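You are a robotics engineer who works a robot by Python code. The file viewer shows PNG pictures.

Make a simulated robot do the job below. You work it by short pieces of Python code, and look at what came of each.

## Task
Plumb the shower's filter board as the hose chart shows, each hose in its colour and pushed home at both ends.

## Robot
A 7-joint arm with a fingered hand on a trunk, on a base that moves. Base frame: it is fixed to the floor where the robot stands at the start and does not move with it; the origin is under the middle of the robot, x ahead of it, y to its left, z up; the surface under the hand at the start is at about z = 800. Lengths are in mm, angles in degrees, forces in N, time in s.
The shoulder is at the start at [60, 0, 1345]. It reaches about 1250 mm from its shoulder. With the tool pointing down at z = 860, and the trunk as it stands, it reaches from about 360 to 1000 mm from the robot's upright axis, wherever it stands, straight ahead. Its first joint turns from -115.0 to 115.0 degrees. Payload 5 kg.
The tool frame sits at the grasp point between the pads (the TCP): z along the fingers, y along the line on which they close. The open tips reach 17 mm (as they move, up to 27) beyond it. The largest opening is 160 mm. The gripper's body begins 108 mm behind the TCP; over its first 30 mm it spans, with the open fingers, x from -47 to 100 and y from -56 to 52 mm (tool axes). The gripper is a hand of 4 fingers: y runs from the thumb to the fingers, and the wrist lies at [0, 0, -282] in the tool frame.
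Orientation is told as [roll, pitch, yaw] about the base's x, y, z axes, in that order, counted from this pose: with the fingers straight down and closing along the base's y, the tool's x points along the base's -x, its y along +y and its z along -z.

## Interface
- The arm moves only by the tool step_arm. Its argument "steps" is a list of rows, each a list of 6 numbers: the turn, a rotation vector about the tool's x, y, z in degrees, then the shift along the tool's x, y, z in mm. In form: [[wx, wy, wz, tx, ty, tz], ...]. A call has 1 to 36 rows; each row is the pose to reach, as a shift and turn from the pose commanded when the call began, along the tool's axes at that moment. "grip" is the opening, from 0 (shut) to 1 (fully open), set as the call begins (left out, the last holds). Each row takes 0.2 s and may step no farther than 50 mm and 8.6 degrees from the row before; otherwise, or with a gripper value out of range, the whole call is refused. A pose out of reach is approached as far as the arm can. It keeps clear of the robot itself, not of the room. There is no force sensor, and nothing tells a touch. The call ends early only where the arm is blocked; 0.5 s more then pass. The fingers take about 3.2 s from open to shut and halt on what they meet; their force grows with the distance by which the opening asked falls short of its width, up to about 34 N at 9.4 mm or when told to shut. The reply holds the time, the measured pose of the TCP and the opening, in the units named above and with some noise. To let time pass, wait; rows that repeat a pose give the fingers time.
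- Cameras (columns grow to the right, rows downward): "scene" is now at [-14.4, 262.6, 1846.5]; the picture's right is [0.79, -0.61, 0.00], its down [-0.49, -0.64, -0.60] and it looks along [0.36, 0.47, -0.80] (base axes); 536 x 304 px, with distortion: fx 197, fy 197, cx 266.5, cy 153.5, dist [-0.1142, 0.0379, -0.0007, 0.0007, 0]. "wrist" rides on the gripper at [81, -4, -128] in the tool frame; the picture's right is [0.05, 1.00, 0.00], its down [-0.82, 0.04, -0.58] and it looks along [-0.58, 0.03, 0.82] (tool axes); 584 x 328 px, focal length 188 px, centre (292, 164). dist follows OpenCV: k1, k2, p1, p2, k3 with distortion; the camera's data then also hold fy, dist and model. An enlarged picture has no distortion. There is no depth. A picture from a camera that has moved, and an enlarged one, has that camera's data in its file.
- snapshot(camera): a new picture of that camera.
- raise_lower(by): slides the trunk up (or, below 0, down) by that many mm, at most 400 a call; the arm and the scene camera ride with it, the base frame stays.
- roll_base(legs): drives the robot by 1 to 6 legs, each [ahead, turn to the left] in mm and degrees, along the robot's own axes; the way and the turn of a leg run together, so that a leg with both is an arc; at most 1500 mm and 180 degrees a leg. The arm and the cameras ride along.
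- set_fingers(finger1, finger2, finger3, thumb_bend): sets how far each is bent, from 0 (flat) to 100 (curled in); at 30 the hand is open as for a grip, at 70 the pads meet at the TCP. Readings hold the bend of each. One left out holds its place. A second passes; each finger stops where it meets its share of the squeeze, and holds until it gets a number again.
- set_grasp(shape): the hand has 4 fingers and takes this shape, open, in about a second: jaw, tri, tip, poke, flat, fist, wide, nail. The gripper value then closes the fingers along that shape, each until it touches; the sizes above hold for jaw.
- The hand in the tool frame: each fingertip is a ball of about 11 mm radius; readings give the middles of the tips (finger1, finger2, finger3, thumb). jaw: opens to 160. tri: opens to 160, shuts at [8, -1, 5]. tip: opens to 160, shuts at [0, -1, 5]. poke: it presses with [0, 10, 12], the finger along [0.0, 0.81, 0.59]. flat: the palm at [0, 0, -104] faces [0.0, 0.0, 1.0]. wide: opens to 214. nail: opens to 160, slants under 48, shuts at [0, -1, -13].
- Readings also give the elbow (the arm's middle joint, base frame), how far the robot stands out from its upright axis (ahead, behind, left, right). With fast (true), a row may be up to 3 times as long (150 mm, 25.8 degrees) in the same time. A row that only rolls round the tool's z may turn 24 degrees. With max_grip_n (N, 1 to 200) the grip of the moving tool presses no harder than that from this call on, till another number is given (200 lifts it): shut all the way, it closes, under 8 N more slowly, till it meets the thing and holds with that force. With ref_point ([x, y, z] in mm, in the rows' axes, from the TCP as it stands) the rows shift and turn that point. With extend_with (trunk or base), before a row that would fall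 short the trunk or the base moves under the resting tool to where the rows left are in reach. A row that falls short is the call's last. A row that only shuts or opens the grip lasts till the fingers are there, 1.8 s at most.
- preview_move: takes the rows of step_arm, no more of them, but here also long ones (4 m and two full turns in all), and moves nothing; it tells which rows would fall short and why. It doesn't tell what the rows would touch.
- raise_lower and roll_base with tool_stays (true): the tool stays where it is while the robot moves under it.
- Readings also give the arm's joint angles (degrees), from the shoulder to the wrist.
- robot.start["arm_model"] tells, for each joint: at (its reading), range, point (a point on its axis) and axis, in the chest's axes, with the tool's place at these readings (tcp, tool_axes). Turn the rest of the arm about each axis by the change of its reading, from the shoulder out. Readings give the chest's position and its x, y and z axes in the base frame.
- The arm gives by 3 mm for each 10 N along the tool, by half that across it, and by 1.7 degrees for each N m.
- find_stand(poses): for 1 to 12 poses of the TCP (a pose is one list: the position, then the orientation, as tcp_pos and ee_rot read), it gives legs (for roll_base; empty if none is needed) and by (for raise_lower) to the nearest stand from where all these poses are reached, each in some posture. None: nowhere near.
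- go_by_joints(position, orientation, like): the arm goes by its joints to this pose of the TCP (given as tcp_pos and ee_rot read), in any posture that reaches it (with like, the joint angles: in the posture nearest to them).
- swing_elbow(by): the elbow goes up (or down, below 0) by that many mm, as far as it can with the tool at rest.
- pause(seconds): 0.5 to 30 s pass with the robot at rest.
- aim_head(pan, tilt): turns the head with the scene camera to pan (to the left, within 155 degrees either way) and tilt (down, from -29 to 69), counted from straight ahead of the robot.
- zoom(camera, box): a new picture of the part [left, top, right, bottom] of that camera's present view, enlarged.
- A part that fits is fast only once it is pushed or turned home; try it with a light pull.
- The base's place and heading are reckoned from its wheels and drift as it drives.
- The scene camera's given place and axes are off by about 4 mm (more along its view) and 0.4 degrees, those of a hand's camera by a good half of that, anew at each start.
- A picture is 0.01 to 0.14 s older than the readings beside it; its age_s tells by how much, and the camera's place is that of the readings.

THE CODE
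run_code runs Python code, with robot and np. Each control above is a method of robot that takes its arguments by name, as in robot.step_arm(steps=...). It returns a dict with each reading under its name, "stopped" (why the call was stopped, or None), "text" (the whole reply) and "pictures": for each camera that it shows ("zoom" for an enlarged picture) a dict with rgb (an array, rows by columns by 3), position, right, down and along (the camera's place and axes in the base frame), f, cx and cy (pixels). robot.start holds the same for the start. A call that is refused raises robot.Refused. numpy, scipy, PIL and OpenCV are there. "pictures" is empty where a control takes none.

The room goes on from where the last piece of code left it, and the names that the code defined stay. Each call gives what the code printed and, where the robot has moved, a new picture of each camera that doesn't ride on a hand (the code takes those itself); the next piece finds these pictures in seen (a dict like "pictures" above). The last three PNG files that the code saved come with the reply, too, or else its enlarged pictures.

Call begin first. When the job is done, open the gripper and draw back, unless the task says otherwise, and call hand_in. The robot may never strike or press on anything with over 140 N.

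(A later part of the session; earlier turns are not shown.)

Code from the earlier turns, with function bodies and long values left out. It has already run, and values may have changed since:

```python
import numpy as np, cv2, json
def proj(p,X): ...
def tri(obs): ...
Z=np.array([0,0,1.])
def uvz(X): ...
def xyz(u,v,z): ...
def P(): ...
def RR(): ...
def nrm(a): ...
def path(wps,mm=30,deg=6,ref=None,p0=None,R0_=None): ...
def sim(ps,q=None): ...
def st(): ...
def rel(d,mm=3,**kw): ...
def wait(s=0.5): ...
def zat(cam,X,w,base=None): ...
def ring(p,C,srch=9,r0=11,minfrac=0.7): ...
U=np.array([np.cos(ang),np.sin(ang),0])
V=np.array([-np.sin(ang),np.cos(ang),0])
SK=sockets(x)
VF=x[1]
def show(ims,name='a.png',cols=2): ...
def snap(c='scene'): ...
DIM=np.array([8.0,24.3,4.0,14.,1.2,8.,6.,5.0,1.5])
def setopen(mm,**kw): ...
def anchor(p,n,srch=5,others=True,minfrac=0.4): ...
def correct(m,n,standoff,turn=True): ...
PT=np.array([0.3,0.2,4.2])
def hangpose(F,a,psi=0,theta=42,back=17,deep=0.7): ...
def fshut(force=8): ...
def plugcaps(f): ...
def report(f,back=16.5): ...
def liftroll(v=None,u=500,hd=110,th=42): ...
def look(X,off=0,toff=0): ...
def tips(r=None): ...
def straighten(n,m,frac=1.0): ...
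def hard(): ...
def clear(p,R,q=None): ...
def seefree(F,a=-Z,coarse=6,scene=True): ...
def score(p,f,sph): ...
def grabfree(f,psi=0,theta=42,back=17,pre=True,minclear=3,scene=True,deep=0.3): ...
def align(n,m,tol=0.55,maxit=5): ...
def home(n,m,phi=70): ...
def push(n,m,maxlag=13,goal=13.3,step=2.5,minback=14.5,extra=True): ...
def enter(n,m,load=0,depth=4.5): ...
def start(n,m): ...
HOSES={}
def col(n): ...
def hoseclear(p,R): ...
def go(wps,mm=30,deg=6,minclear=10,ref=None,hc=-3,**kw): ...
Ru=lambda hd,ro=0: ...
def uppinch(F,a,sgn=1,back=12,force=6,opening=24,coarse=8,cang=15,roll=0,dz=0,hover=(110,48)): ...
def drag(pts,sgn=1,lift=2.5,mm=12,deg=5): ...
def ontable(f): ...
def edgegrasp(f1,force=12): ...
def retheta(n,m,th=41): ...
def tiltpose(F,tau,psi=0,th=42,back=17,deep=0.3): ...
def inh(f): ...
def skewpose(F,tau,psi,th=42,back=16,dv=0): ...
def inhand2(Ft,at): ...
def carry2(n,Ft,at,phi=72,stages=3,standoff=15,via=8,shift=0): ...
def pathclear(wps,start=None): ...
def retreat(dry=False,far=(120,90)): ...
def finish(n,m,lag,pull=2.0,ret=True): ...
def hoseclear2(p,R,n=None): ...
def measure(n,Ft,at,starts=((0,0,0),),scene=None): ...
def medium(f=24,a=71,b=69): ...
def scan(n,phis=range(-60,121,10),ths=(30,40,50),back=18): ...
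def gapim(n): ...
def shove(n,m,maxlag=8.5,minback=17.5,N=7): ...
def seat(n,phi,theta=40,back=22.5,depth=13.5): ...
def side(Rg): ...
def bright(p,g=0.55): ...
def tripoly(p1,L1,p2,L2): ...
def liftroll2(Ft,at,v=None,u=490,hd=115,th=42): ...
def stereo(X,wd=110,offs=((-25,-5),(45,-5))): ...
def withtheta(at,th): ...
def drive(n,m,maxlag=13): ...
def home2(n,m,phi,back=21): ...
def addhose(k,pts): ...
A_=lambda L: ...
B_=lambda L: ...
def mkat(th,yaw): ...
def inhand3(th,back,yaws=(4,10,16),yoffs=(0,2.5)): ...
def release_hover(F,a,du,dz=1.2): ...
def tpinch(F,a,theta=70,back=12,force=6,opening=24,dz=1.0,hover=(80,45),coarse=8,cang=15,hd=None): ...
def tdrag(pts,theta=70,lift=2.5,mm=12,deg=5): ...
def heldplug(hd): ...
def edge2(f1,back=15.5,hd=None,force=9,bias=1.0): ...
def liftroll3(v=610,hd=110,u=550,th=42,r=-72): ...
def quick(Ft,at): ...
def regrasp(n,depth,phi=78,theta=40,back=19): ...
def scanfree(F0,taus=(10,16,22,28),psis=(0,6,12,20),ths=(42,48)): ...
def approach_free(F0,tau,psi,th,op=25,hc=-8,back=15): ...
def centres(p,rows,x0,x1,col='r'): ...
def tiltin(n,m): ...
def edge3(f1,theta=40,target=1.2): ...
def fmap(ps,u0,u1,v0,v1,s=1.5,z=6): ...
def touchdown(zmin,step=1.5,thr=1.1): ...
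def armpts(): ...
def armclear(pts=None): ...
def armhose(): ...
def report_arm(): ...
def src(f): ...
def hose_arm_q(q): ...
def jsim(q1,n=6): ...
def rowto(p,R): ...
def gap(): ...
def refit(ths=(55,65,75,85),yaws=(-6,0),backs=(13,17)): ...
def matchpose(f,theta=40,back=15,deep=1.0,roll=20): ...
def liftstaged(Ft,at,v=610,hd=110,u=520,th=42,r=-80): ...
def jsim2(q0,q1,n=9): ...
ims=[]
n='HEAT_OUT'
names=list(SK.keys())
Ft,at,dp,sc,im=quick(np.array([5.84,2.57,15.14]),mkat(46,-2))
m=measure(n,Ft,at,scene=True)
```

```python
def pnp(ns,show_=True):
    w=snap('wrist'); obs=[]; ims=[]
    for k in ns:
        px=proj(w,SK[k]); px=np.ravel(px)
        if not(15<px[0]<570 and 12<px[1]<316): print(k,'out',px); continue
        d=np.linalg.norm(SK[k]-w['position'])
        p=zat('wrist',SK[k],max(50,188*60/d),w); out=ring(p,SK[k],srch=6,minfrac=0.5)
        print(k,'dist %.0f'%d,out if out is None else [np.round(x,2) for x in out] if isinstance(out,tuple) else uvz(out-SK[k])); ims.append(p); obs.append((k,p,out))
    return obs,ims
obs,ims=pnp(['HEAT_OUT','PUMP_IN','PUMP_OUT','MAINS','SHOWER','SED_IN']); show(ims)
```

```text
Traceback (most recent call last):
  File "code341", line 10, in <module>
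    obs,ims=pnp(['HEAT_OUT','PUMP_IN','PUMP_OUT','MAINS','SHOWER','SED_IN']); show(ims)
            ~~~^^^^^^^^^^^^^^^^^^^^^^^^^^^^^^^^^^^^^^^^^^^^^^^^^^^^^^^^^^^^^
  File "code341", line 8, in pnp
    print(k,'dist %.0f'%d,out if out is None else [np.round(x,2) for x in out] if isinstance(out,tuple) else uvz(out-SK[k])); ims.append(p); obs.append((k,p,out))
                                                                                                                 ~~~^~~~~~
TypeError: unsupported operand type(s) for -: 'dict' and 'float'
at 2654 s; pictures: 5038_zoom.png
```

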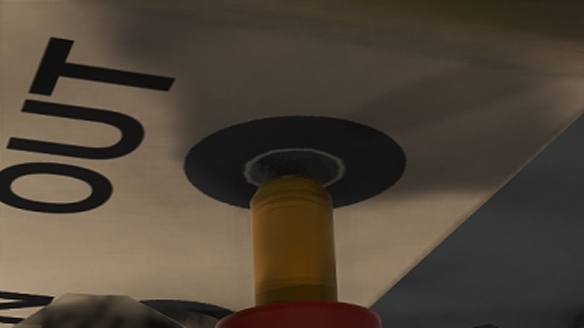

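```python
def pnp(ns):
    w=snap('wrist'); obs=[]; ims=[]
    for k in ns:
        px=np.ravel(proj(w,SK[k]))
        if not(15<px[0]<570 and 12<px[1]<316): print(k,'out',px); continue
        d=np.linalg.norm(SK[k]-w['position'])
        p=zat('wrist',SK[k],max(50,188*60/d),w); out=ring(p,SK[k],srch=6,minfrac=0.5)
        print(k,'dist %.0f'%d,out); ims.append(p); obs.append((k,p,out))
    return obs,ims
obs,ims=pnp(['HEAT_OUT','PUMP_IN','PUMP_OUT','MAINS','SHOWER','SED_IN']); show(ims)
```

```text
HEAT_OUT dist 173 {'px': array([295.05, 166.71]), 'X': array([  87.13,  738.89, 1049.75]), 'r': np.float64(11.124787461508413), 'n': 61, 'rms': 0.1289610550119577}
PUMP_IN dist 121 {'px': array([293.23, 168.13]), 'X': array([ 152.31,  754.34, 1049.85]), 'r': np.float64(11.100246992101033), 'n': 72, 'rms': 0.05342686918775115}
PUMP_OUT out [419.7  -39.05]
MAINS dist 253 {'px': array([287.14, 169.46]), 'X': array([137.44, 750.82, 879.13]), 'r': np.float64(11.21154343608216), 'n': 46, 'rms': 0.060055690079253}
SHOWER dist 297 None
SED_IN out [-1688.22  -972.72]
at 2654 s; pictures: a.png
```

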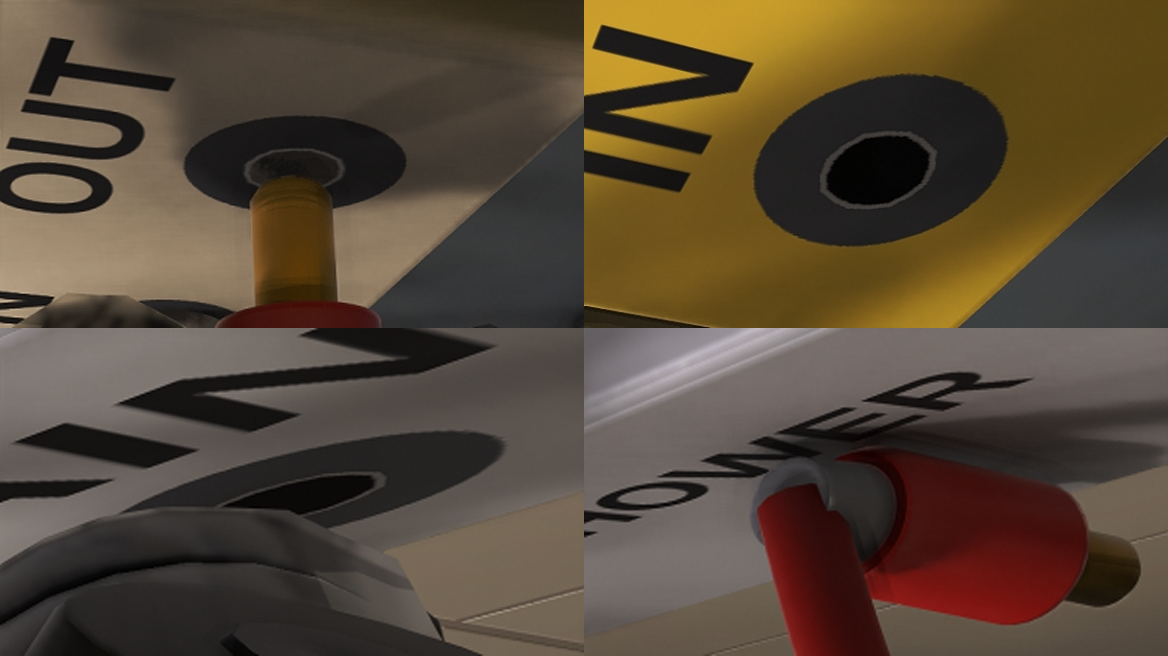

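```python
def solve_shift(obs):
    A_m=np.zeros((3,3)); b_=np.zeros(3)
    for k,p,o in obs:
        if o is None: continue
        d=nrm(o['X']-p['position']); M=np.eye(3)-np.outer(d,d); wt=1/np.linalg.norm(o['X']-p['position'])**2
        A_m+=wt*M; b_+=wt*M@(o['X']-SK[k]); print(k,np.round(uvz(o['X']-SK[k]),2),'r %.2f'%o['r'])
    return np.linalg.solve(A_m,b_)
sh=solve_shift(obs); print('board shift uvz',uvz(sh)); print(uvz(obs[0][1]['position']), uvz(nrm(SK[n]-obs[0][1]['position'])))
print(DIM)
```

```text
HEAT_OUT [-0.46  0.   -0.47] r 11.12
PUMP_IN [-0.44  0.   -0.36] r 11.10
MAINS [-0.78  0.   -0.93] r 11.21
board shift uvz [-0.47 -0.01 -0.41]
[ 403.23  625.63 1102.99] [-0.85  0.42 -0.31]
[ 8.  24.3  4.  14.   1.2  8.   6.   5.   1.5]
at 2654 s; pictures: none, as the robot has not moved
```

```python
def backof(m): return float((m['Ft']-PT)@m['at'])
def probe(n,m,deltas=(1.3,1.3,2.3,0.5,1.8,2.8),dep=3.2):
    b0=backof(m)
    for dl in deltas:
        cam=P()+RR()@np.array([81,-4,-128.]); ry=uvz(nrm(SK[n]-cam)); tu,tz=dl*ry[0],dl*ry[2]
        for k in range(3):
            e=m['e']; lat=(e[0]-tu)*U+(e[2]-tz)*Z
            if np.linalg.norm(lat)<0.6: break
            rel(-0.75*lat,mm=1.5); m=measure(n,m['Ft'],m['at'])
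        e=m['e']; lat=(e[0]-tu)*U+(e[2]-tz)*Z
        if m['sc']<0.55: show(m['ims']); raise Exception('bad fit')
        d=dep+0.42*dl*0.5-e[1]; rel(V*d-0.5*lat,mm=1.2); m=measure(n,m['Ft'],m['at']); print('  delta',dl,'back %.1f gap %.1f'%(backof(m),gap()))
        if m['e'][1]>2.6: return m,True
        rel(-V*(dep+0.21*dl+1.3),mm=2); m=measure(n,m['Ft'],m['at'])
        if backof(m)<b0-2 or gap()<32.8: print('sliding'); break
    return m,False
m=measure(n,Ft,at); correct(m,n,2.0); m=measure(n,m['Ft'],m['at'])
m,ok=probe(n,m); print(ok); show(m['ims']+[gapim(n)])
```

```text
tip [ 1.55 -2.75  1.09] tilt u 4.0 z 3.4 sc 0.91/-1.00 Ft [ 6.59  2.58 15.24] th 48.0  
tip [-0.71 -2.17 -0.02] tilt u 0.3 z -0.0 sc 0.90/-1.00 Ft [ 6.63  2.56 15.19] th 48.0  
tip [-0.82  3.52 -0.3 ] tilt u 1.5 z -0.0 sc 0.86/-1.00 Ft [ 6.44  2.72 16.05] th 49.2  
  delta 1.3 back 12.2 gap 33.6
True
at 2659 s; pictures: scene, a.png
```

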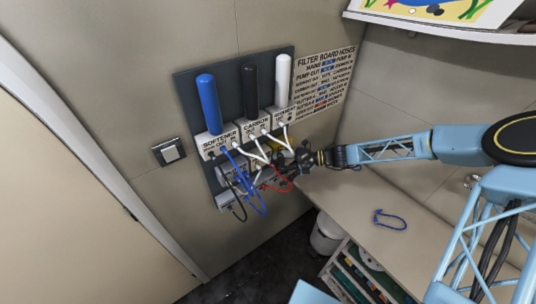

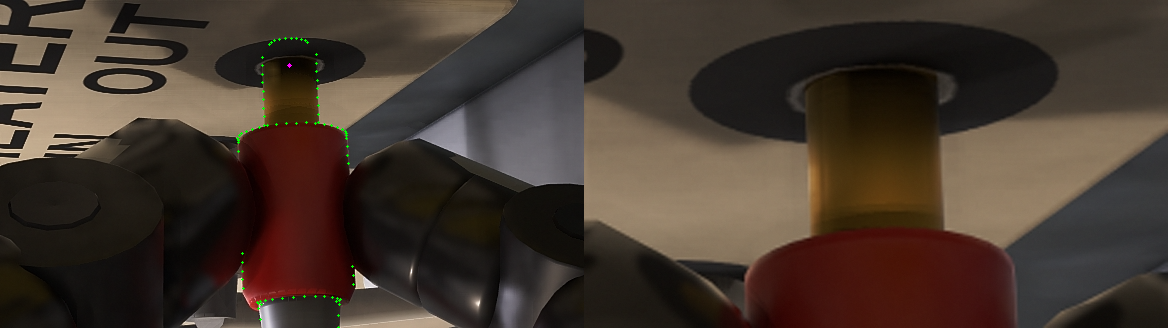

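```python
def push2(n,m,goal=8.0,step=1.6,minpf=16.8,maxslide=2.5,N=7):
    b0=backof(m); v0=P()@V; cmd=0; lag=0
    for k in range(N):
        aa=uvz(m['f']['a'])
        if m['sc']<0.5 or np.hypot(aa[0],aa[2])>0.15: print('CHECK fit/tilt'); break
        lat=np.clip(0.6*22*np.array([aa[0],aa[2]]),-0.8,0.8)
        rel(V*step+U*lat[0]+Z*lat[1],mm=1.0); cmd+=step; m=measure(n,m['Ft'],m['at']); lag=cmd-(P()@V-v0); pf=VF-(P()+RR()@PT)@V
        print('   cmd %.1f lag %.1f pf %.1f back %.1f gap %.1f'%(cmd,lag,pf,backof(m),gap()))
        if m['e'][1]>=goal or pf<minpf or backof(m)<b0-maxslide or gap()<32.3: break
    return m,lag
m,lag=push2(n,m); show(m['ims']+[gapim(n)])
```

```text
tip [-1.86  3.65 -0.61] tilt u -6.1 z -1.4 sc 0.95/-1.00 Ft [ 5.51  2.54 15.16] th 41.5  
   cmd 1.6 lag 0.7 pf 21.2 back 11.4 gap 33.6
tip [-3.02  4.41 -0.96] tilt u -6.6 z -1.5 sc 0.95/-1.00 Ft [ 5.45  2.54 14.7 ] th 41.0  
   cmd 3.2 lag 1.8 pf 20.6 back 11.0 gap 33.6
tip [-1.57  6.35 -0.41] tilt u -2.2 z -0.6 sc 0.93/-1.00 Ft [ 6.15  2.69 14.49] th 45.5  
   cmd 4.8 lag 1.0 pf 18.3 back 11.1 gap 33.6
tip [-1.43  7.61 -0.36] tilt u -1.1 z -0.4 sc 0.93/-1.00 Ft [ 6.28  2.74 14.3 ] th 46.7  
   cmd 6.4 lag 1.8 pf 17.4 back 11.0 gap 33.6
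tip [-1.58  8.33 -0.41] tilt u -1.3 z -0.3 sc 0.93/-1.00 Ft [ 5.96  2.81 14.14] th 46.4  
   cmd 8.0 lag 1.8 pf 15.9 back 10.7 gap 33.6
at 2667 s; pictures: scene, a.png
```

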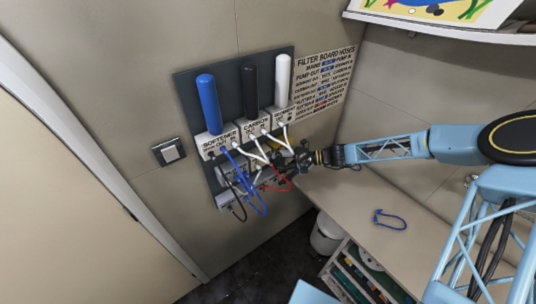

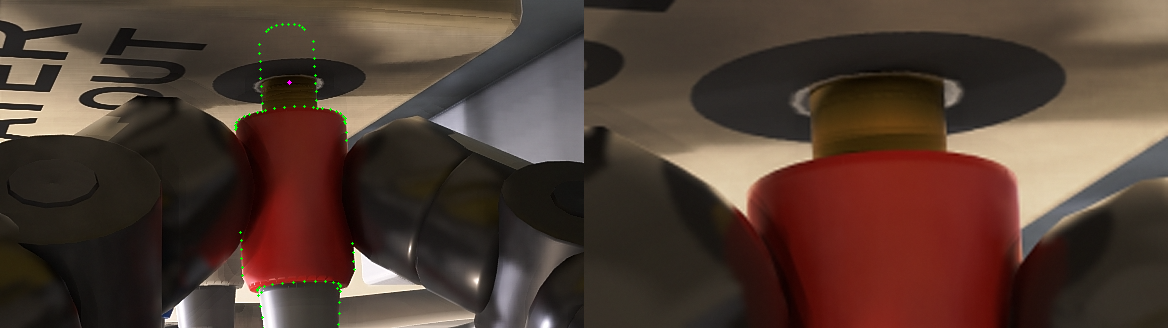

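```python
rel(-V*max(lag-0.3,0),mm=1)
m,lag=home2(n,m,74); show(m['ims']+[gapim(n)])
```

```text
tip [-2.01  9.14 -0.46] tilt u 0.5 z 2.5 sc 0.93/-1.00 Ft [11.    0.2  21.12] th 41.4  
pinch off [-3.19  0.79  1.18]
tip [-1.79  8.89 -0.38] tilt u -0.2 z 2.2 sc 0.92/-1.00 Ft [14.65 -0.64 19.78] th 40.6  
hard gap 30.3 [[30.5, 125.9, -15.7], [0.5, 14.9, 6.0], [-29.7, 125.9, -16.7], [0.3, -15.4, 4.7]]
tip [-2.2   9.21 -0.5 ] tilt u -0.8 z 3.7 sc 0.90/-1.00 Ft [14.47 -0.21 19.85] th 40.5  
tip [-1.29  8.65 -0.27] tilt u -1.2 z 3.1 sc 0.87/-1.00 Ft [14.26  0.13 19.89] th 40.0  
tip [-2.26  9.23 -0.64] tilt u -1.9 z 2.6 sc 0.89/-1.00 Ft [13.95  0.44 19.58] th 39.3  
   cmd 2.8 lag 1.3 pinch-face 24.8
tip [-2.02  9.2  -0.66] tilt u -2.3 z 2.2 sc 0.85/-1.00 Ft [13.91  0.62 19.12] th 38.9  
   cmd 5.1 lag 3.3 pinch-face 24.4
tip [-1.88 10.33 -0.65] tilt u -1.4 z 1.9 sc 0.88/-1.00 Ft [14.08  0.86 18.82] th 39.6  
   cmd 7.4 lag 5.0 pinch-face 23.9
tip [-1.65 10.92 -0.49] tilt u -1.8 z 1.4 sc 0.88/-1.00 Ft [14.24  1.01 18.  ] th 39.0  
   cmd 9.7 lag 6.2 pinch-face 22.7
tip [-1.18 14.22 -0.13] tilt u -1.9 z 1.1 sc 0.71/-1.00 Ft [14.35  1.14 17.98] th 38.8  
   cmd 12.0 lag 4.6 pinch-face 18.9
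tip [-1.08 14.43 -0.12] tilt u -0.9 z 1.0 sc 0.75/-1.00 Ft [14.37  1.35 17.75] th 39.8  
   cmd 14.3 lag 6.5 pinch-face 18.5
tip [-1.55 14.51 -0.27] tilt u -1.4 z 0.8 sc 0.67/-1.00 Ft [14.29  1.35 17.24] th 39.2  
   cmd 16.6 lag 8.4 pinch-face 18.0
at 2688 s; pictures: scene, a.png
```

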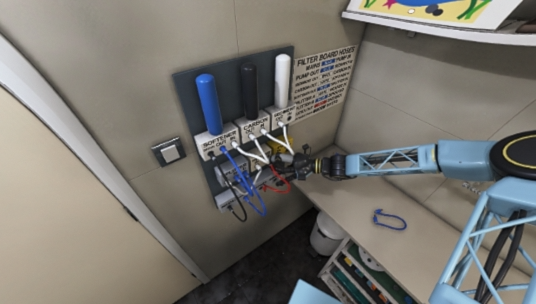

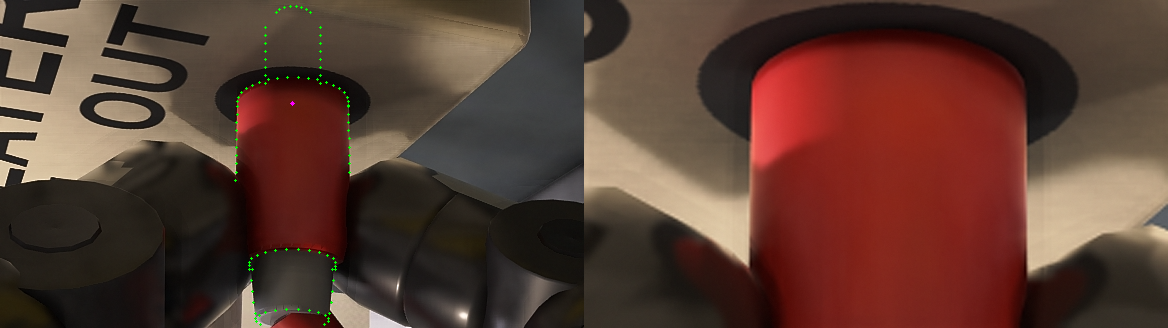

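```python
m=finish(n,m,lag,ret=False); g1=gapim(n)
addhose('red',[(256,699,1050),(256,667,1050),(258,630,1015),(260,595,975),(255,585,940),(245,610,905),(228,660,885)])
retreat(); st()
w=snap('wrist'); show([g1,bright(w),bright(zat('scene',xyz(240,640,940),70))])
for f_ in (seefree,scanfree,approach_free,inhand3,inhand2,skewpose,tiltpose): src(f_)
```

```text
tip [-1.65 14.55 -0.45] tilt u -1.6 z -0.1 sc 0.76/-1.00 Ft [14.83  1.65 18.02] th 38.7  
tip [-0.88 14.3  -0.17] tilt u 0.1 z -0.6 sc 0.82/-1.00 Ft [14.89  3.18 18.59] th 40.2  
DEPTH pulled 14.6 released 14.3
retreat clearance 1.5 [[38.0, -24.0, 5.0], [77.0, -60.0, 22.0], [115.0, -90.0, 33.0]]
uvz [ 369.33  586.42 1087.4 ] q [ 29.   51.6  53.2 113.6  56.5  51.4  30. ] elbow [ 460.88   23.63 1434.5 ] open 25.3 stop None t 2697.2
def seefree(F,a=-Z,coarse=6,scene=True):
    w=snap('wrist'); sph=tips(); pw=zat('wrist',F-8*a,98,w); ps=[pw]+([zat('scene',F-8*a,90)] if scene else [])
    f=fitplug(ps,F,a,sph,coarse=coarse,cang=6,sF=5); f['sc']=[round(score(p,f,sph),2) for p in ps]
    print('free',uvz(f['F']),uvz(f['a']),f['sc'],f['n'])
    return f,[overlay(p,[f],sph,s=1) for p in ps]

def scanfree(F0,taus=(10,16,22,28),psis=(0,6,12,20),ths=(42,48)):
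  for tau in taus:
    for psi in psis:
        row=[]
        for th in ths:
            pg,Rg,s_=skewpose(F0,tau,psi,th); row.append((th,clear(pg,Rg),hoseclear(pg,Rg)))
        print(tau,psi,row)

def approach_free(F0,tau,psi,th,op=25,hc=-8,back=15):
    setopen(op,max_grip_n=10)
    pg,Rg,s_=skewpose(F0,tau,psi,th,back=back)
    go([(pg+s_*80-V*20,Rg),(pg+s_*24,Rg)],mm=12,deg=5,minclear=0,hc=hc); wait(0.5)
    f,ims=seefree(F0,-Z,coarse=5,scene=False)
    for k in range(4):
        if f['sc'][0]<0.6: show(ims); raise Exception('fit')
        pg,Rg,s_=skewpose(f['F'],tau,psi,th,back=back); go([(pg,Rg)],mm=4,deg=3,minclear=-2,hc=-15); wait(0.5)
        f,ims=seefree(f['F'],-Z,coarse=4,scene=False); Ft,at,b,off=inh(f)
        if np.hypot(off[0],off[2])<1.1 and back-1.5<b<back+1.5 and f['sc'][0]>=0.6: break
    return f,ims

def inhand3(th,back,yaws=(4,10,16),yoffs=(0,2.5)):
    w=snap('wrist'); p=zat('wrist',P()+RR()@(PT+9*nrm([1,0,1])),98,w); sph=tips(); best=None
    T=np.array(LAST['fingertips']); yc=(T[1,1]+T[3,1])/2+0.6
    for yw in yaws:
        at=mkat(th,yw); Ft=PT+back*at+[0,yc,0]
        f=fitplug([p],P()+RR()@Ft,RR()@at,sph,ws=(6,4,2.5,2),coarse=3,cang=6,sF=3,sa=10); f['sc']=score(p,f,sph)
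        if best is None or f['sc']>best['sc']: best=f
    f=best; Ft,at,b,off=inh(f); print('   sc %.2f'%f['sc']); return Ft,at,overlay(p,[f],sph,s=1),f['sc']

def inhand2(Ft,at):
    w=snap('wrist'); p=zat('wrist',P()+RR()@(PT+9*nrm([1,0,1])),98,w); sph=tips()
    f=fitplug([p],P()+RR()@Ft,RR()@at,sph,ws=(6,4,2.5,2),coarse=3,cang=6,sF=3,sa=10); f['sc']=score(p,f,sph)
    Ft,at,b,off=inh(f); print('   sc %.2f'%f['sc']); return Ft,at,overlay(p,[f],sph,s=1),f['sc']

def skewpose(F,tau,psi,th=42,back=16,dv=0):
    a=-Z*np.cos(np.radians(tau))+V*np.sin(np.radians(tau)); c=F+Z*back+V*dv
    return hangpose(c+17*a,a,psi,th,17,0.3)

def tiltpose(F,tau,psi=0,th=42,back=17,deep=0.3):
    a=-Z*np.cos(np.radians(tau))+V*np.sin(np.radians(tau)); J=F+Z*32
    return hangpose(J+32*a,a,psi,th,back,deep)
at 2699 s; pictures: scene, a.png
```

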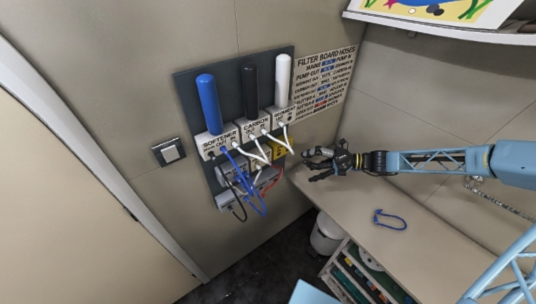

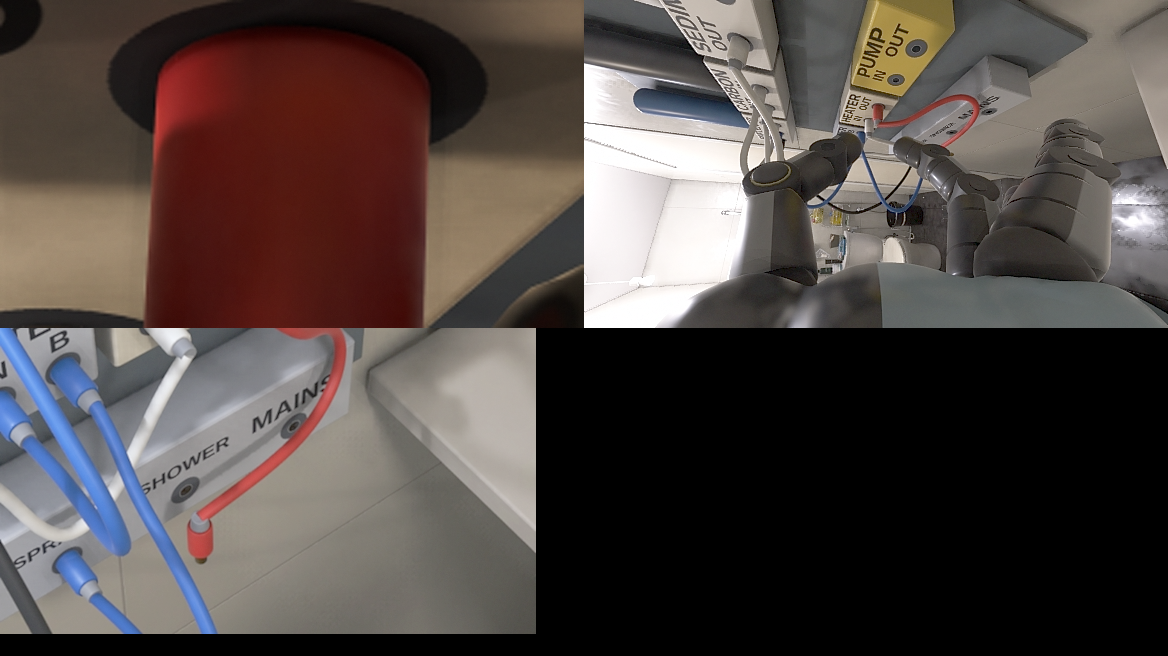

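```python
go([(xyz(360,540,1010),RR())],mm=20); wait(1.0)
w=snap('wrist'); pw=zat('wrist',xyz(260,660,940),230,w); ps=zat('scene',xyz(260,660,950),80)
show([bright(pw),bright(ps)]); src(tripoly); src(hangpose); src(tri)
```

```text
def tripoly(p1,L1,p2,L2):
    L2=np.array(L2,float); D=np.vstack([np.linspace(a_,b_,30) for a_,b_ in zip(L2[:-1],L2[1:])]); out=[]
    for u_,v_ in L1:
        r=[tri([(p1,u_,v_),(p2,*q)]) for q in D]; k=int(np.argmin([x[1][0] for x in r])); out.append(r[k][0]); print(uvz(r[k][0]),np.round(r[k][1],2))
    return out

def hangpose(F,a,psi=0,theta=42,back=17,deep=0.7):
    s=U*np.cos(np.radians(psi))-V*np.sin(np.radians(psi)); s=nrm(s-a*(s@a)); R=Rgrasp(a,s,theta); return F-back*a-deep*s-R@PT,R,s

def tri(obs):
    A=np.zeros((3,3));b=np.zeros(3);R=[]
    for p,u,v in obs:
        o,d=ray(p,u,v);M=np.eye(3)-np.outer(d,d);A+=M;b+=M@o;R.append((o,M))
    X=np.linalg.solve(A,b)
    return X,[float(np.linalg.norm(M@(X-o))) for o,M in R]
at 2702 s; pictures: scene, a.png
```

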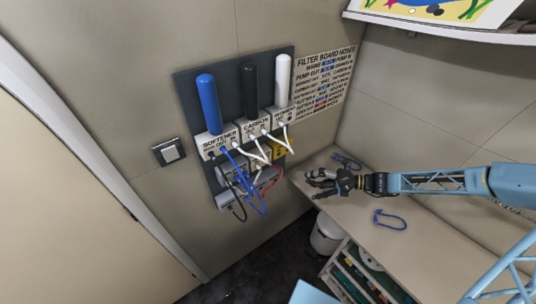

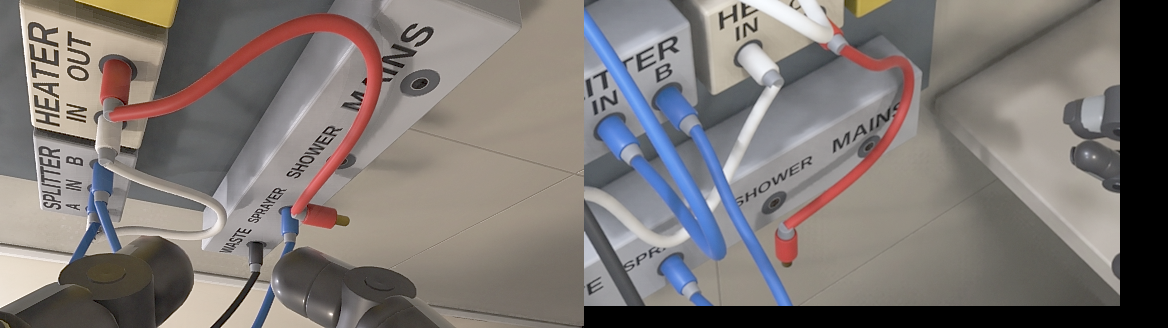

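```python
L1=[(112,117),(170,104),(230,62),(290,28),(335,24),(372,55),(368,110),(338,165),(300,207)]
L2=[(837-584,45),(865-584,62),(893-584,62),(908-584,80),(903-584,112),(875-584,155),(835-584,193),(787-584,226)]
pts_=tripoly(pw,L1,ps,L2)
F0,e_=tri([(pw,336,219),(ps,787-584,258)]); print('F',uvz(F0),e_)
f,ims=seefree(F0); show(ims)
```

```text
[ 255.45  667.16 1050.46] [0.02 0.02]
[ 285.91  660.85 1022.9 ] [0. 0.]
[292.59 691.   992.93] [0.11 0.11]
[314.62 701.66 967.59] [0.01 0.01]
[331.84 693.26 951.23] [0.06 0.06]
[328.48 685.61 927.94] [0.14 0.14]
[302.22 675.93 912.81] [0.02 0.02]
[260.69 666.22 907.47] [0.11 0.11]
[211.77 659.62 910.13] [0. 0.]
F [203.25 659.28 874.37] [1.2409180917637317, 1.2409180917637588]
free [203.7  659.98 878.95] [ 0.   -0.01 -1.  ] [0.85, 0.88] 118
at 2702 s; pictures: a.png
```

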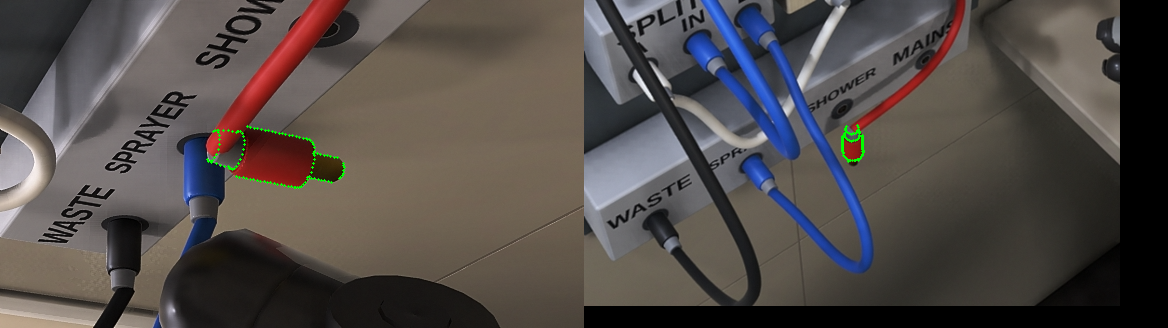

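```python
addhose('red',[(256,699,1050),(256,667,1050),(282,664,1024),(295,686,993),(315,697,967),(331,693,948),(327,685,927),(302,676,913),(261,666,907),(235,662,908)])
F0=f['F'].copy()
scanfree(F0,taus=(0,15,25,35),psis=(8,20,32,45),ths=(42,50))
```

```text
0 8 [(42, (-15.9, 'row3', 3), (-32.2, 'red', 2, 21)), (50, (-17.1, 'row3', 4), (-19.8, 'red', 2, 21))]
0 20 [(42, (-11.1, 'row3', 4), (-17.6, 'red', 2, 21)), (50, (-17.1, 'row3', 4), (-3.8, 'red', 2, 21))]
0 32 [(42, (-6.1, 'row3', 4), (-5.8, 'b2', 5, 15)), (50, (-5.9, 'row3', 4), (-7.6, 'b2', 5, 15))]
0 45 [(42, (7.5, 'row3', 4), (-11.9, 'red', 8, 2)), (50, (8.5, 'row3', 11), (-14.8, 'red', 8, 2))]
15 8 [(42, (-4.9, 'row3', 3), (-7.2, 'red', 2, 21)), (50, (-7.0, 'row3', 3), (1.5, 'red', 2, 21))]
15 20 [(42, (0.9, 'row3', 4), (-0.1, 'red', 8, 2)), (50, (-4.1, 'row3', 4), (-1.9, 'red', 8, 2))]
15 32 [(42, (6.9, 'row3', 4), (-6.4, 'red', 8, 2)), (50, (5.2, 'row3', 4), (-8.7, 'red', 8, 2))]
15 45 [(42, (8.4, 'row3', 11), (-15.7, 'b2', 5, 16)), (50, (8.4, 'row3', 11), (-16.3, 'red', 8, 2))]
25 8 [(42, (1.2, 'row3', 2), (4.8, 'red', 8, 2)), (50, (0.5, 'row3', 2), (3.1, 'red', 8, 2))]
25 20 [(42, (5.4, 'row3', 2), (-1.1, 'red', 8, 2)), (50, (4.7, 'row3', 4), (-2.9, 'red', 8, 2))]
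25 32 [(42, (8.0, 'row3', 11), (-6.9, 'red', 8, 2)), (50, (8.1, 'row3', 13), (-9.2, 'red', 8, 2))]
25 45 [(42, (8.9, 'row3', 11), (-12.9, 'red', 8, 2)), (50, (9.3, 'row3', 11), (-15.9, 'red', 8, 2))]
35 8 [(42, (6.8, 'row3', 2), (4.0, 'red', 8, 2)), (50, (5.6, 'row3', 2), (2.1, 'red', 8, 2))]
35 20 [(42, (7.7, 'row3', 13), (-1.3, 'red', 8, 2)), (50, (7.7, 'row3', 13), (-3.3, 'red', 8, 2))]
35 32 [(42, (8.5, 'row3', 13), (-6.5, 'red', 8, 2)), (50, (8.3, 'row3', 13), (-8.8, 'red', 8, 2))]
35 45 [(42, (10.3, 'row3', 11), (-11.7, 'red', 8, 2)), (50, (9.8, 'row3', 13), (-14.6, 'red', 8, 2))]
at 2702 s; pictures: none, as the robot has not moved
```

```python
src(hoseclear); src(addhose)
redpts=[(256,699,1050),(256,667,1050),(282,664,1024),(295,686,993),(315,697,967),(331,693,948),(327,685,927),(302,676,913),(261,666,907),(235,662,908),(204,660,911),(204,660,868)]
addhose('red',redpts)
def segcl(A,B,R,n=5):
    return min(min(hoseclear(A+(B-A)*t,R)[0],clear(A+(B-A)*t,R)[0]) for t in np.linspace(0,1,n+1))
def search_approach(pg,Rg,dus=(0,10,20,35),dzs=(22,30,40),dvs=(0,-5,-10)):
    res_=[]
    for du in dus:
        for dz in dzs:
            for dv in dvs:
                A=pg+U*du+Z*dz+V*dv; c1=segcl(pg,A,Rg,4)
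                best=None
                for du2,dv2,dz2 in ((0,-70,0),(30,-70,0),(30,-70,15),(50,-60,10),(15,-70,-10)):
                    B=A+U*du2+V*dv2+Z*dz2; c2=segcl(A,B,Rg,7)
                    if best is None or c2>best[0]: best=(c2,(du2,dv2,dz2))
                res_.append((round(min(c1,best[0]),1),round(c1,1),round(best[0],1),(du,dv,dz),best[1]))
    res_.sort(key=lambda x:-(x[0]+0.1*(x[1]+x[2]))); return res_[:4]
for tau,psi in ((28,6),(22,8)):
    pg,Rg,s_=skewpose(F0,tau,psi,42,back=15); print(tau,psi,clear(pg,Rg),hoseclear(pg,Rg))
    for x in search_approach(pg,Rg): print('  ',x)
```

```text
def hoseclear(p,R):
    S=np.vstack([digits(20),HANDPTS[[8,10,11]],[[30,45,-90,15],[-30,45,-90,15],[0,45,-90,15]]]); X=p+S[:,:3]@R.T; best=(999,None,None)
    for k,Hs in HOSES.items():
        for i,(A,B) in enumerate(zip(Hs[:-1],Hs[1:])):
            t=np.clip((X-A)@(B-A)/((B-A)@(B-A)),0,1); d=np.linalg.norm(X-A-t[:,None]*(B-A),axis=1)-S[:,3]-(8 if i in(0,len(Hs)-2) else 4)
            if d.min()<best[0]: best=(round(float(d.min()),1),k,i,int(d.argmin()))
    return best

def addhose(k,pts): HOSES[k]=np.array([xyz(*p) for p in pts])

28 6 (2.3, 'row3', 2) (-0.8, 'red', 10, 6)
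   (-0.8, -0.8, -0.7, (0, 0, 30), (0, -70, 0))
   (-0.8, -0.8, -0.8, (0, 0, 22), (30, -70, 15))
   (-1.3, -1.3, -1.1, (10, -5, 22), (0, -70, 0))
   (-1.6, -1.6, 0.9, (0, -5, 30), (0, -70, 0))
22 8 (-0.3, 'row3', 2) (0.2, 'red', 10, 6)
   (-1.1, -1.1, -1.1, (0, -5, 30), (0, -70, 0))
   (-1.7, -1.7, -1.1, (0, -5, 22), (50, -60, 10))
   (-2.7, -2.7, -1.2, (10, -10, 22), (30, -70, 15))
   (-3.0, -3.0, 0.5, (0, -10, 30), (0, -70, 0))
at 2702 s; pictures: none, as the robot has not moved
```

```python
tau,psi,th_=26,6,42
setopen(25,max_grip_n=10)
pg,Rg,s_=skewpose(F0,tau,psi,th_,back=15)
wps=[(pg+U*70-V*105+Z*50,Rg),(pg+U*5-V*72+Z*32,Rg)]
print(sim(path(wps,20,6)))
go(wps,mm=18,deg=6,minclear=3); st()
go([(pg-V*2+Z*31,Rg)],mm=7,minclear=-2,hc=-6); wait(0.6)
f,ims=seefree(F0,-Z,coarse=5,scene=True); show(ims+[bright(snap('wrist'))])
```

```text
(array([ -5.24,  41.9 ,  29.01, 117.89,  48.78,  42.84,  96.28]), np.float64(5.349397314196671e-06), (71.2, 'row2', 4))
uvz [212.44 586.62 927.8 ] q [ -4.9  42.1  29.1 117.6  48.1  43.1  96.4] elbow [ 362.73  216.98 1488.  ] open 25.1 stop None t 2706.0
free [204.13 653.27 879.76] [ 0.06 -0.08 -0.99] [0.18, 0.23] 22
at 2710 s; pictures: scene, a.png
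```

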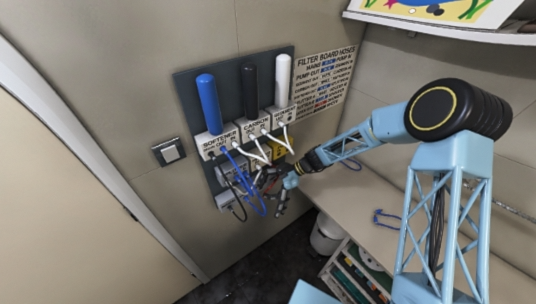

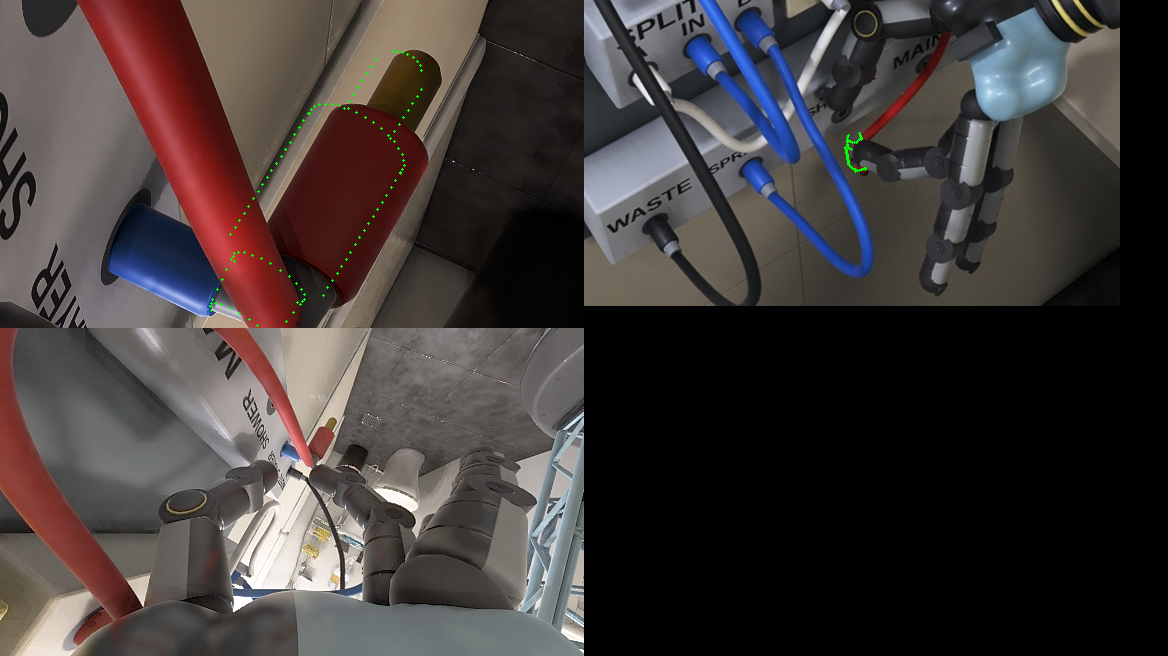

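```python
best=None
for dv in (-6,-11):
    for du in (-4,4):
        f_,ims_=seefree(F0+V*dv+U*du,-Z,coarse=6,scene=False)
        if best is None or f_['sc'][0]>best[0]['sc'][0]: best=(f_,ims_)
f,ims=best; show(ims+[bright(zat('scene',xyz(270,660,980),70))])
```

```text
free [205.44 650.23 879.1 ] [ 0.02 -0.02 -1.  ] [0.77] 81
free [205.59 650.22 879.2 ] [ 0.02 -0.02 -1.  ] [0.77] 80
free [205.47 650.24 879.12] [ 0.02 -0.02 -1.  ] [0.78] 84
free [205.49 650.23 879.14] [ 0.02 -0.02 -1.  ] [0.77] 80
at 2710 s; pictures: a.png
```

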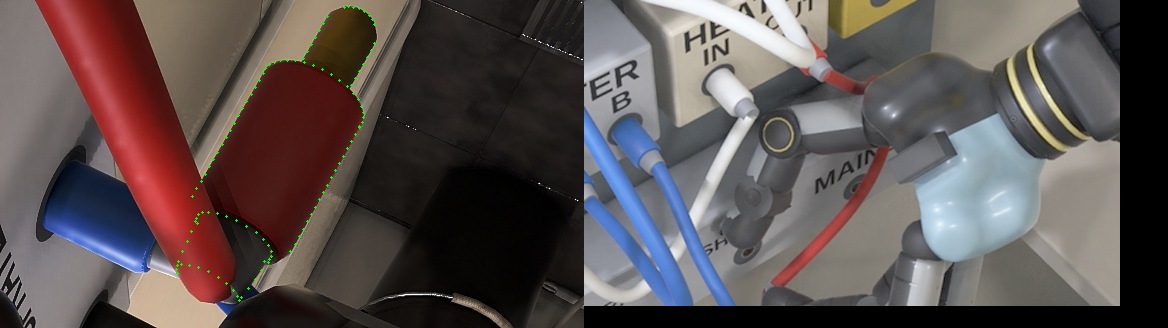

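```python
HOSES['red']=HOSES['red'][:8]
allims=[]
for hz in (15,0,0):
    pg,Rg,s_=skewpose(f['F'],tau,psi,th_,back=15)
    go([(pg+Z*hz,Rg)],mm=4,deg=3,minclear=-2,hc=-25); wait(0.5)
    f,ims=seefree(f['F'],-Z,coarse=7,scene=False); Ft,at,b,off=inh(f); allims+=ims
    if f['sc'][0]<0.55: break
    if hz==0 and np.hypot(off[0],off[2])<1.0 and 13.5<b<17: break
show(allims+[bright(zat('scene',f['F']+Z*30,45))])
```

```text
free [203.55 654.65 878.93] [ 0.01 -0.01 -1.  ] [0.82] 81
  rel: theta 45.6 yaw 26.2 back 29.6 off [-0.84 -3.85  3.56]
free [203.67 655.44 878.53] [ 0.02 -0.   -1.  ] [0.82] 81
  rel: theta 45.7 yaw 26.1 back 15.8 off [ 0.52  0.05 -0.56]
at 2715 s; pictures: scene, a.png
```

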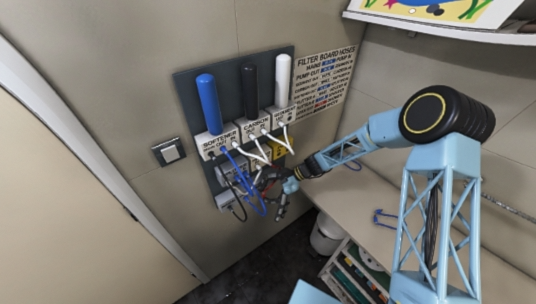

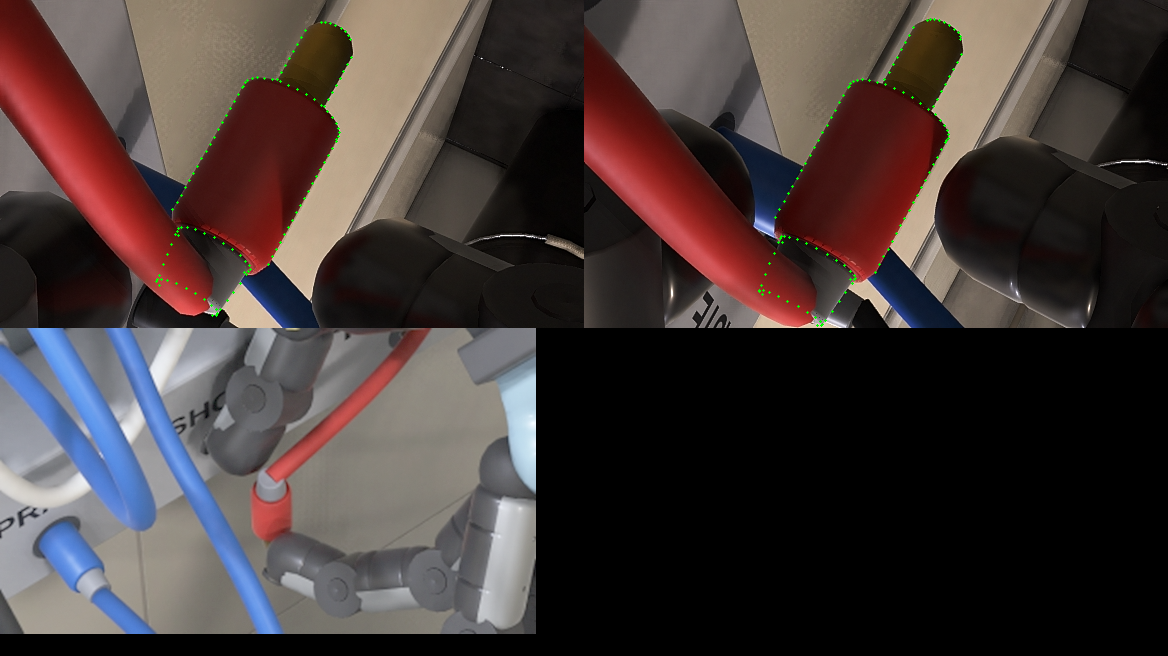

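```python
th=np.radians(43); sv=np.array([np.cos(th),0,-np.sin(th)])
rel(RR()@sv*1.2,mm=1); wait(0.4)
f,ims=seefree(f['F'],-Z,coarse=3,scene=False); Ft,at,b,off=inh(f); print('deep',-off@sv)
if -0.9<-off@sv<1.8:
    fshut(10); Ft,at,im,sc=inhand3(43,16,(6,12,18,24)); Ft,at,dp,sc,im=quick(Ft,at); ims.append(im)
show(ims)
```

```text
Traceback (most recent call last):
  File "code355", line 2, in <module>
    rel(RR()@sv*1.2,mm=1); wait(0.4)
                           ~~~~^^^^^
Refused: 0.4 is not a number from 0.5 to 30
at 2716 s; pictures: scene
```

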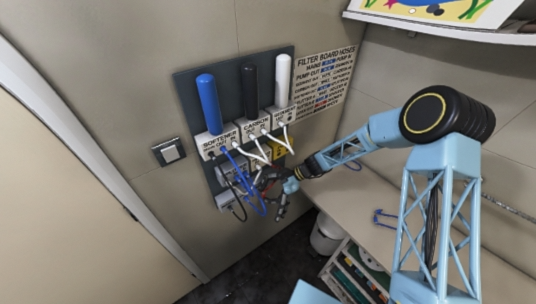

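```python
f,ims=seefree(f['F'],-Z,coarse=3,scene=False); Ft,at,b,off=inh(f); print('deep',-off@sv)
if -0.9<-off@sv<1.8:
    fshut(10); Ft,at,im,sc=inhand3(43,16,(6,12,18,24)); Ft,at,dp,sc,im=quick(Ft,at); ims.append(im)
show(ims)
```

```text
free [203.94 654.05 878.8 ] [ 0.02 -0.   -1.  ] [0.84] 84
  rel: theta 45.7 yaw 26.1 back 15.5 off [ 0.04 -0.2   0.1 ]
deep 0.037563938096409136
gap 36.1 [[30.1, 125.3, -15.7], [0.0, 20.5, 5.9], [-29.9, 125.2, -15.7], [0.4, -15.6, 5.9]]
  rel: theta 45.6 yaw 9.3 back 18.8 off [-0.81  4.21 -0.15]
   sc 0.80
t 2719.1 theta 45.6 yaw 9.3 back 18.8 deep 0.46 y 4.2 gap 36.1 sc 0.77
at 2719 s; pictures: scene, a.png
```

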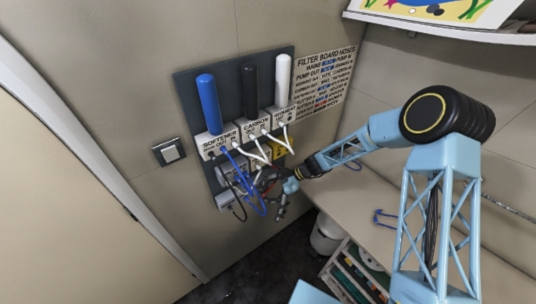

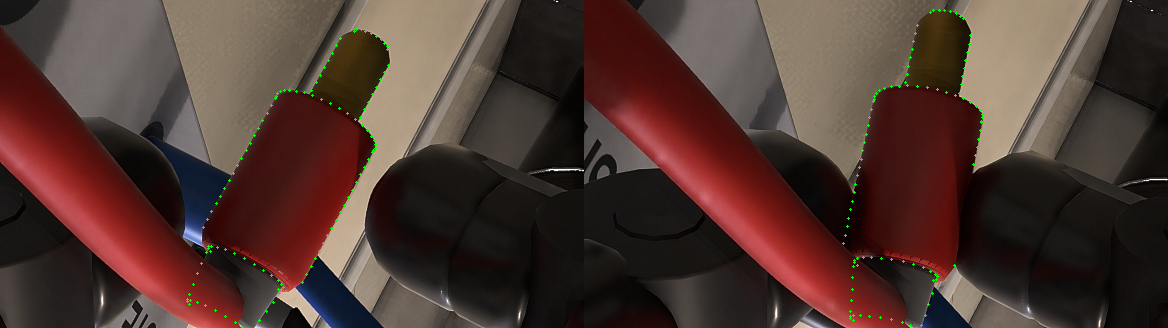

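```python
n='SHOWER'; phi=80
HOSES['red']=HOSES['red'][:4]
Ft,at,ims=carry2(n,Ft,at,phi,stages=2,shift=8)
m=measure(n,Ft,at); print(gap()); show(ims+m['ims']+[bright(snap('wrist'))])
```

```text
rel: theta 45.6 yaw 9.1 back 18.7 off [-0.59  4.23 -0.36]
   sc 0.82
  rel: theta 45.7 yaw 8.7 back 18.8 off [-0.84  4.3  -0.07]
   sc 0.57
tip [ -0.5  -14.17   0.52] tilt u 0.3 z 0.7 sc 0.61/-1.00 Ft [12.23  7.48 18.49] th 46.3  
36.1
at 2726 s; pictures: scene, a.png
```

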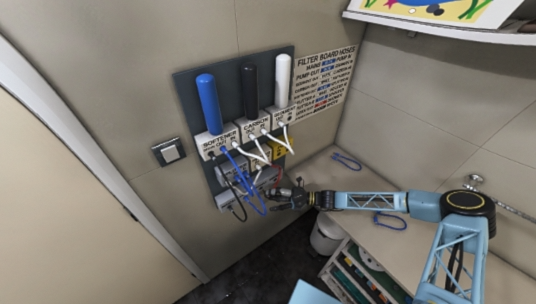

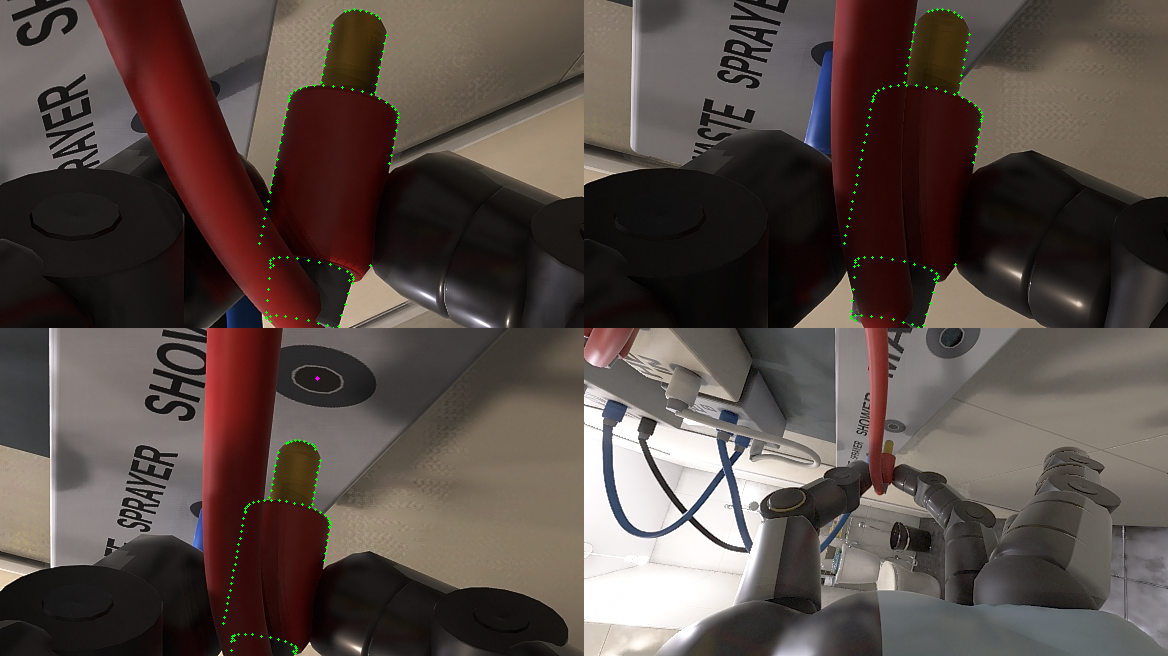

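```python
correct(m,n,2.5); m=measure(n,m['Ft'],m['at'])
if m['sc']>0.55:
    m,ok=probe(n,m,deltas=(1.0,1.0,0.0,2.0,0.5,1.5)); print(ok)
show(m['ims']+[gapim(n)])
```

```text
tip [-0.59 -3.08 -0.49] tilt u -0.2 z -0.2 sc 0.63/-1.00 Ft [12.11  7.52 18.55] th 45.8  
tip [-1.87  4.96 -0.35] tilt u 3.0 z 1.4 sc 0.50/-1.00 Ft [11.54  7.73 20.93] th 49.3  
  delta 1.0 back 20.3 gap 36.1
True
at 2730 s; pictures: scene, a.png
```

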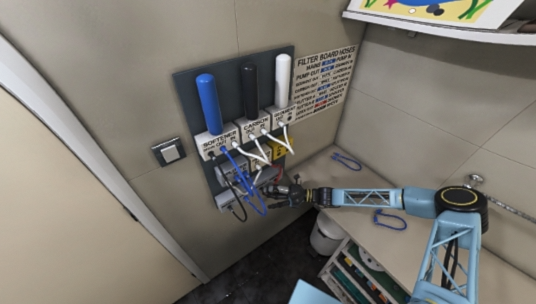

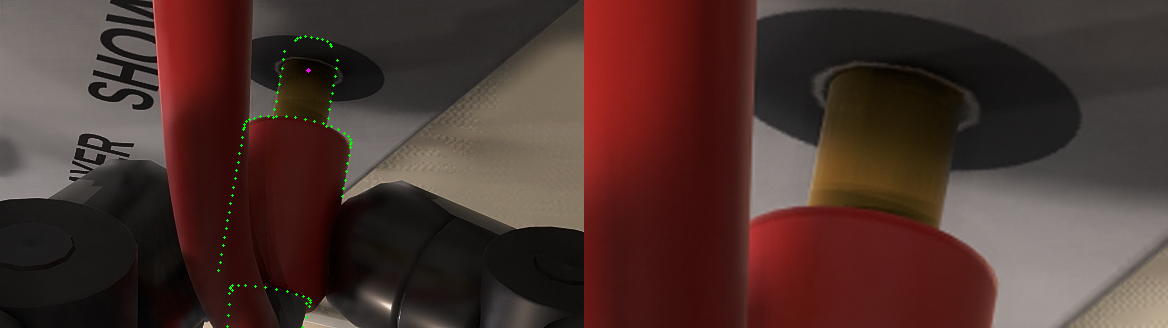

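```python
v0=P()@V; cmd=0; ims=[]
Fk,ak=np.array([12.11,7.52,18.55]),mkat(45.8,8.7)
for k in range(4):
    rel(V*1.7,mm=1.0); cmd+=1.7; m=measure(n,Fk,ak); lag=cmd-(P()@V-v0); pf=VF-(P()+RR()@PT)@V
    print('   cmd %.1f lag %.1f pf %.1f back %.1f gap %.1f'%(cmd,lag,pf,backof(m),gap())); ims.append(gapim(n))
    if lag>3.2 or gap()<34 or m['e'][1]>9.3: break
show(ims+m['ims'])
```

```text
tip [-3.1   5.21 -0.69] tilt u -0.8 z 0.3 sc 0.54/-1.00 Ft [10.79  7.56 20.67] th 45.3  
   cmd 1.7 lag 1.1 pf 28.5 back 19.9 gap 36.1
tip [-1.81  4.41 -0.46] tilt u -6.2 z -0.4 sc 0.52/-1.00 Ft [11.37  6.85 17.09] th 39.8  
   cmd 3.4 lag 1.7 pf 27.4 back 17.7 gap 36.1
tip [-0.94  4.01 -0.19] tilt u -9.4 z -1.4 sc 0.52/-1.00 Ft [11.42  6.43 14.67] th 36.5  
   cmd 5.1 lag 2.0 pf 26.0 back 15.8 gap 35.4
tip [-1.58  5.73 -0.2 ] tilt u -8.7 z -1.6 sc 0.54/-1.00 Ft [11.05  6.67 15.72] th 37.6  
   cmd 6.8 lag 1.3 pf 23.6 back 16.5 gap 35.4
at 2735 s; pictures: scene, a.png
```

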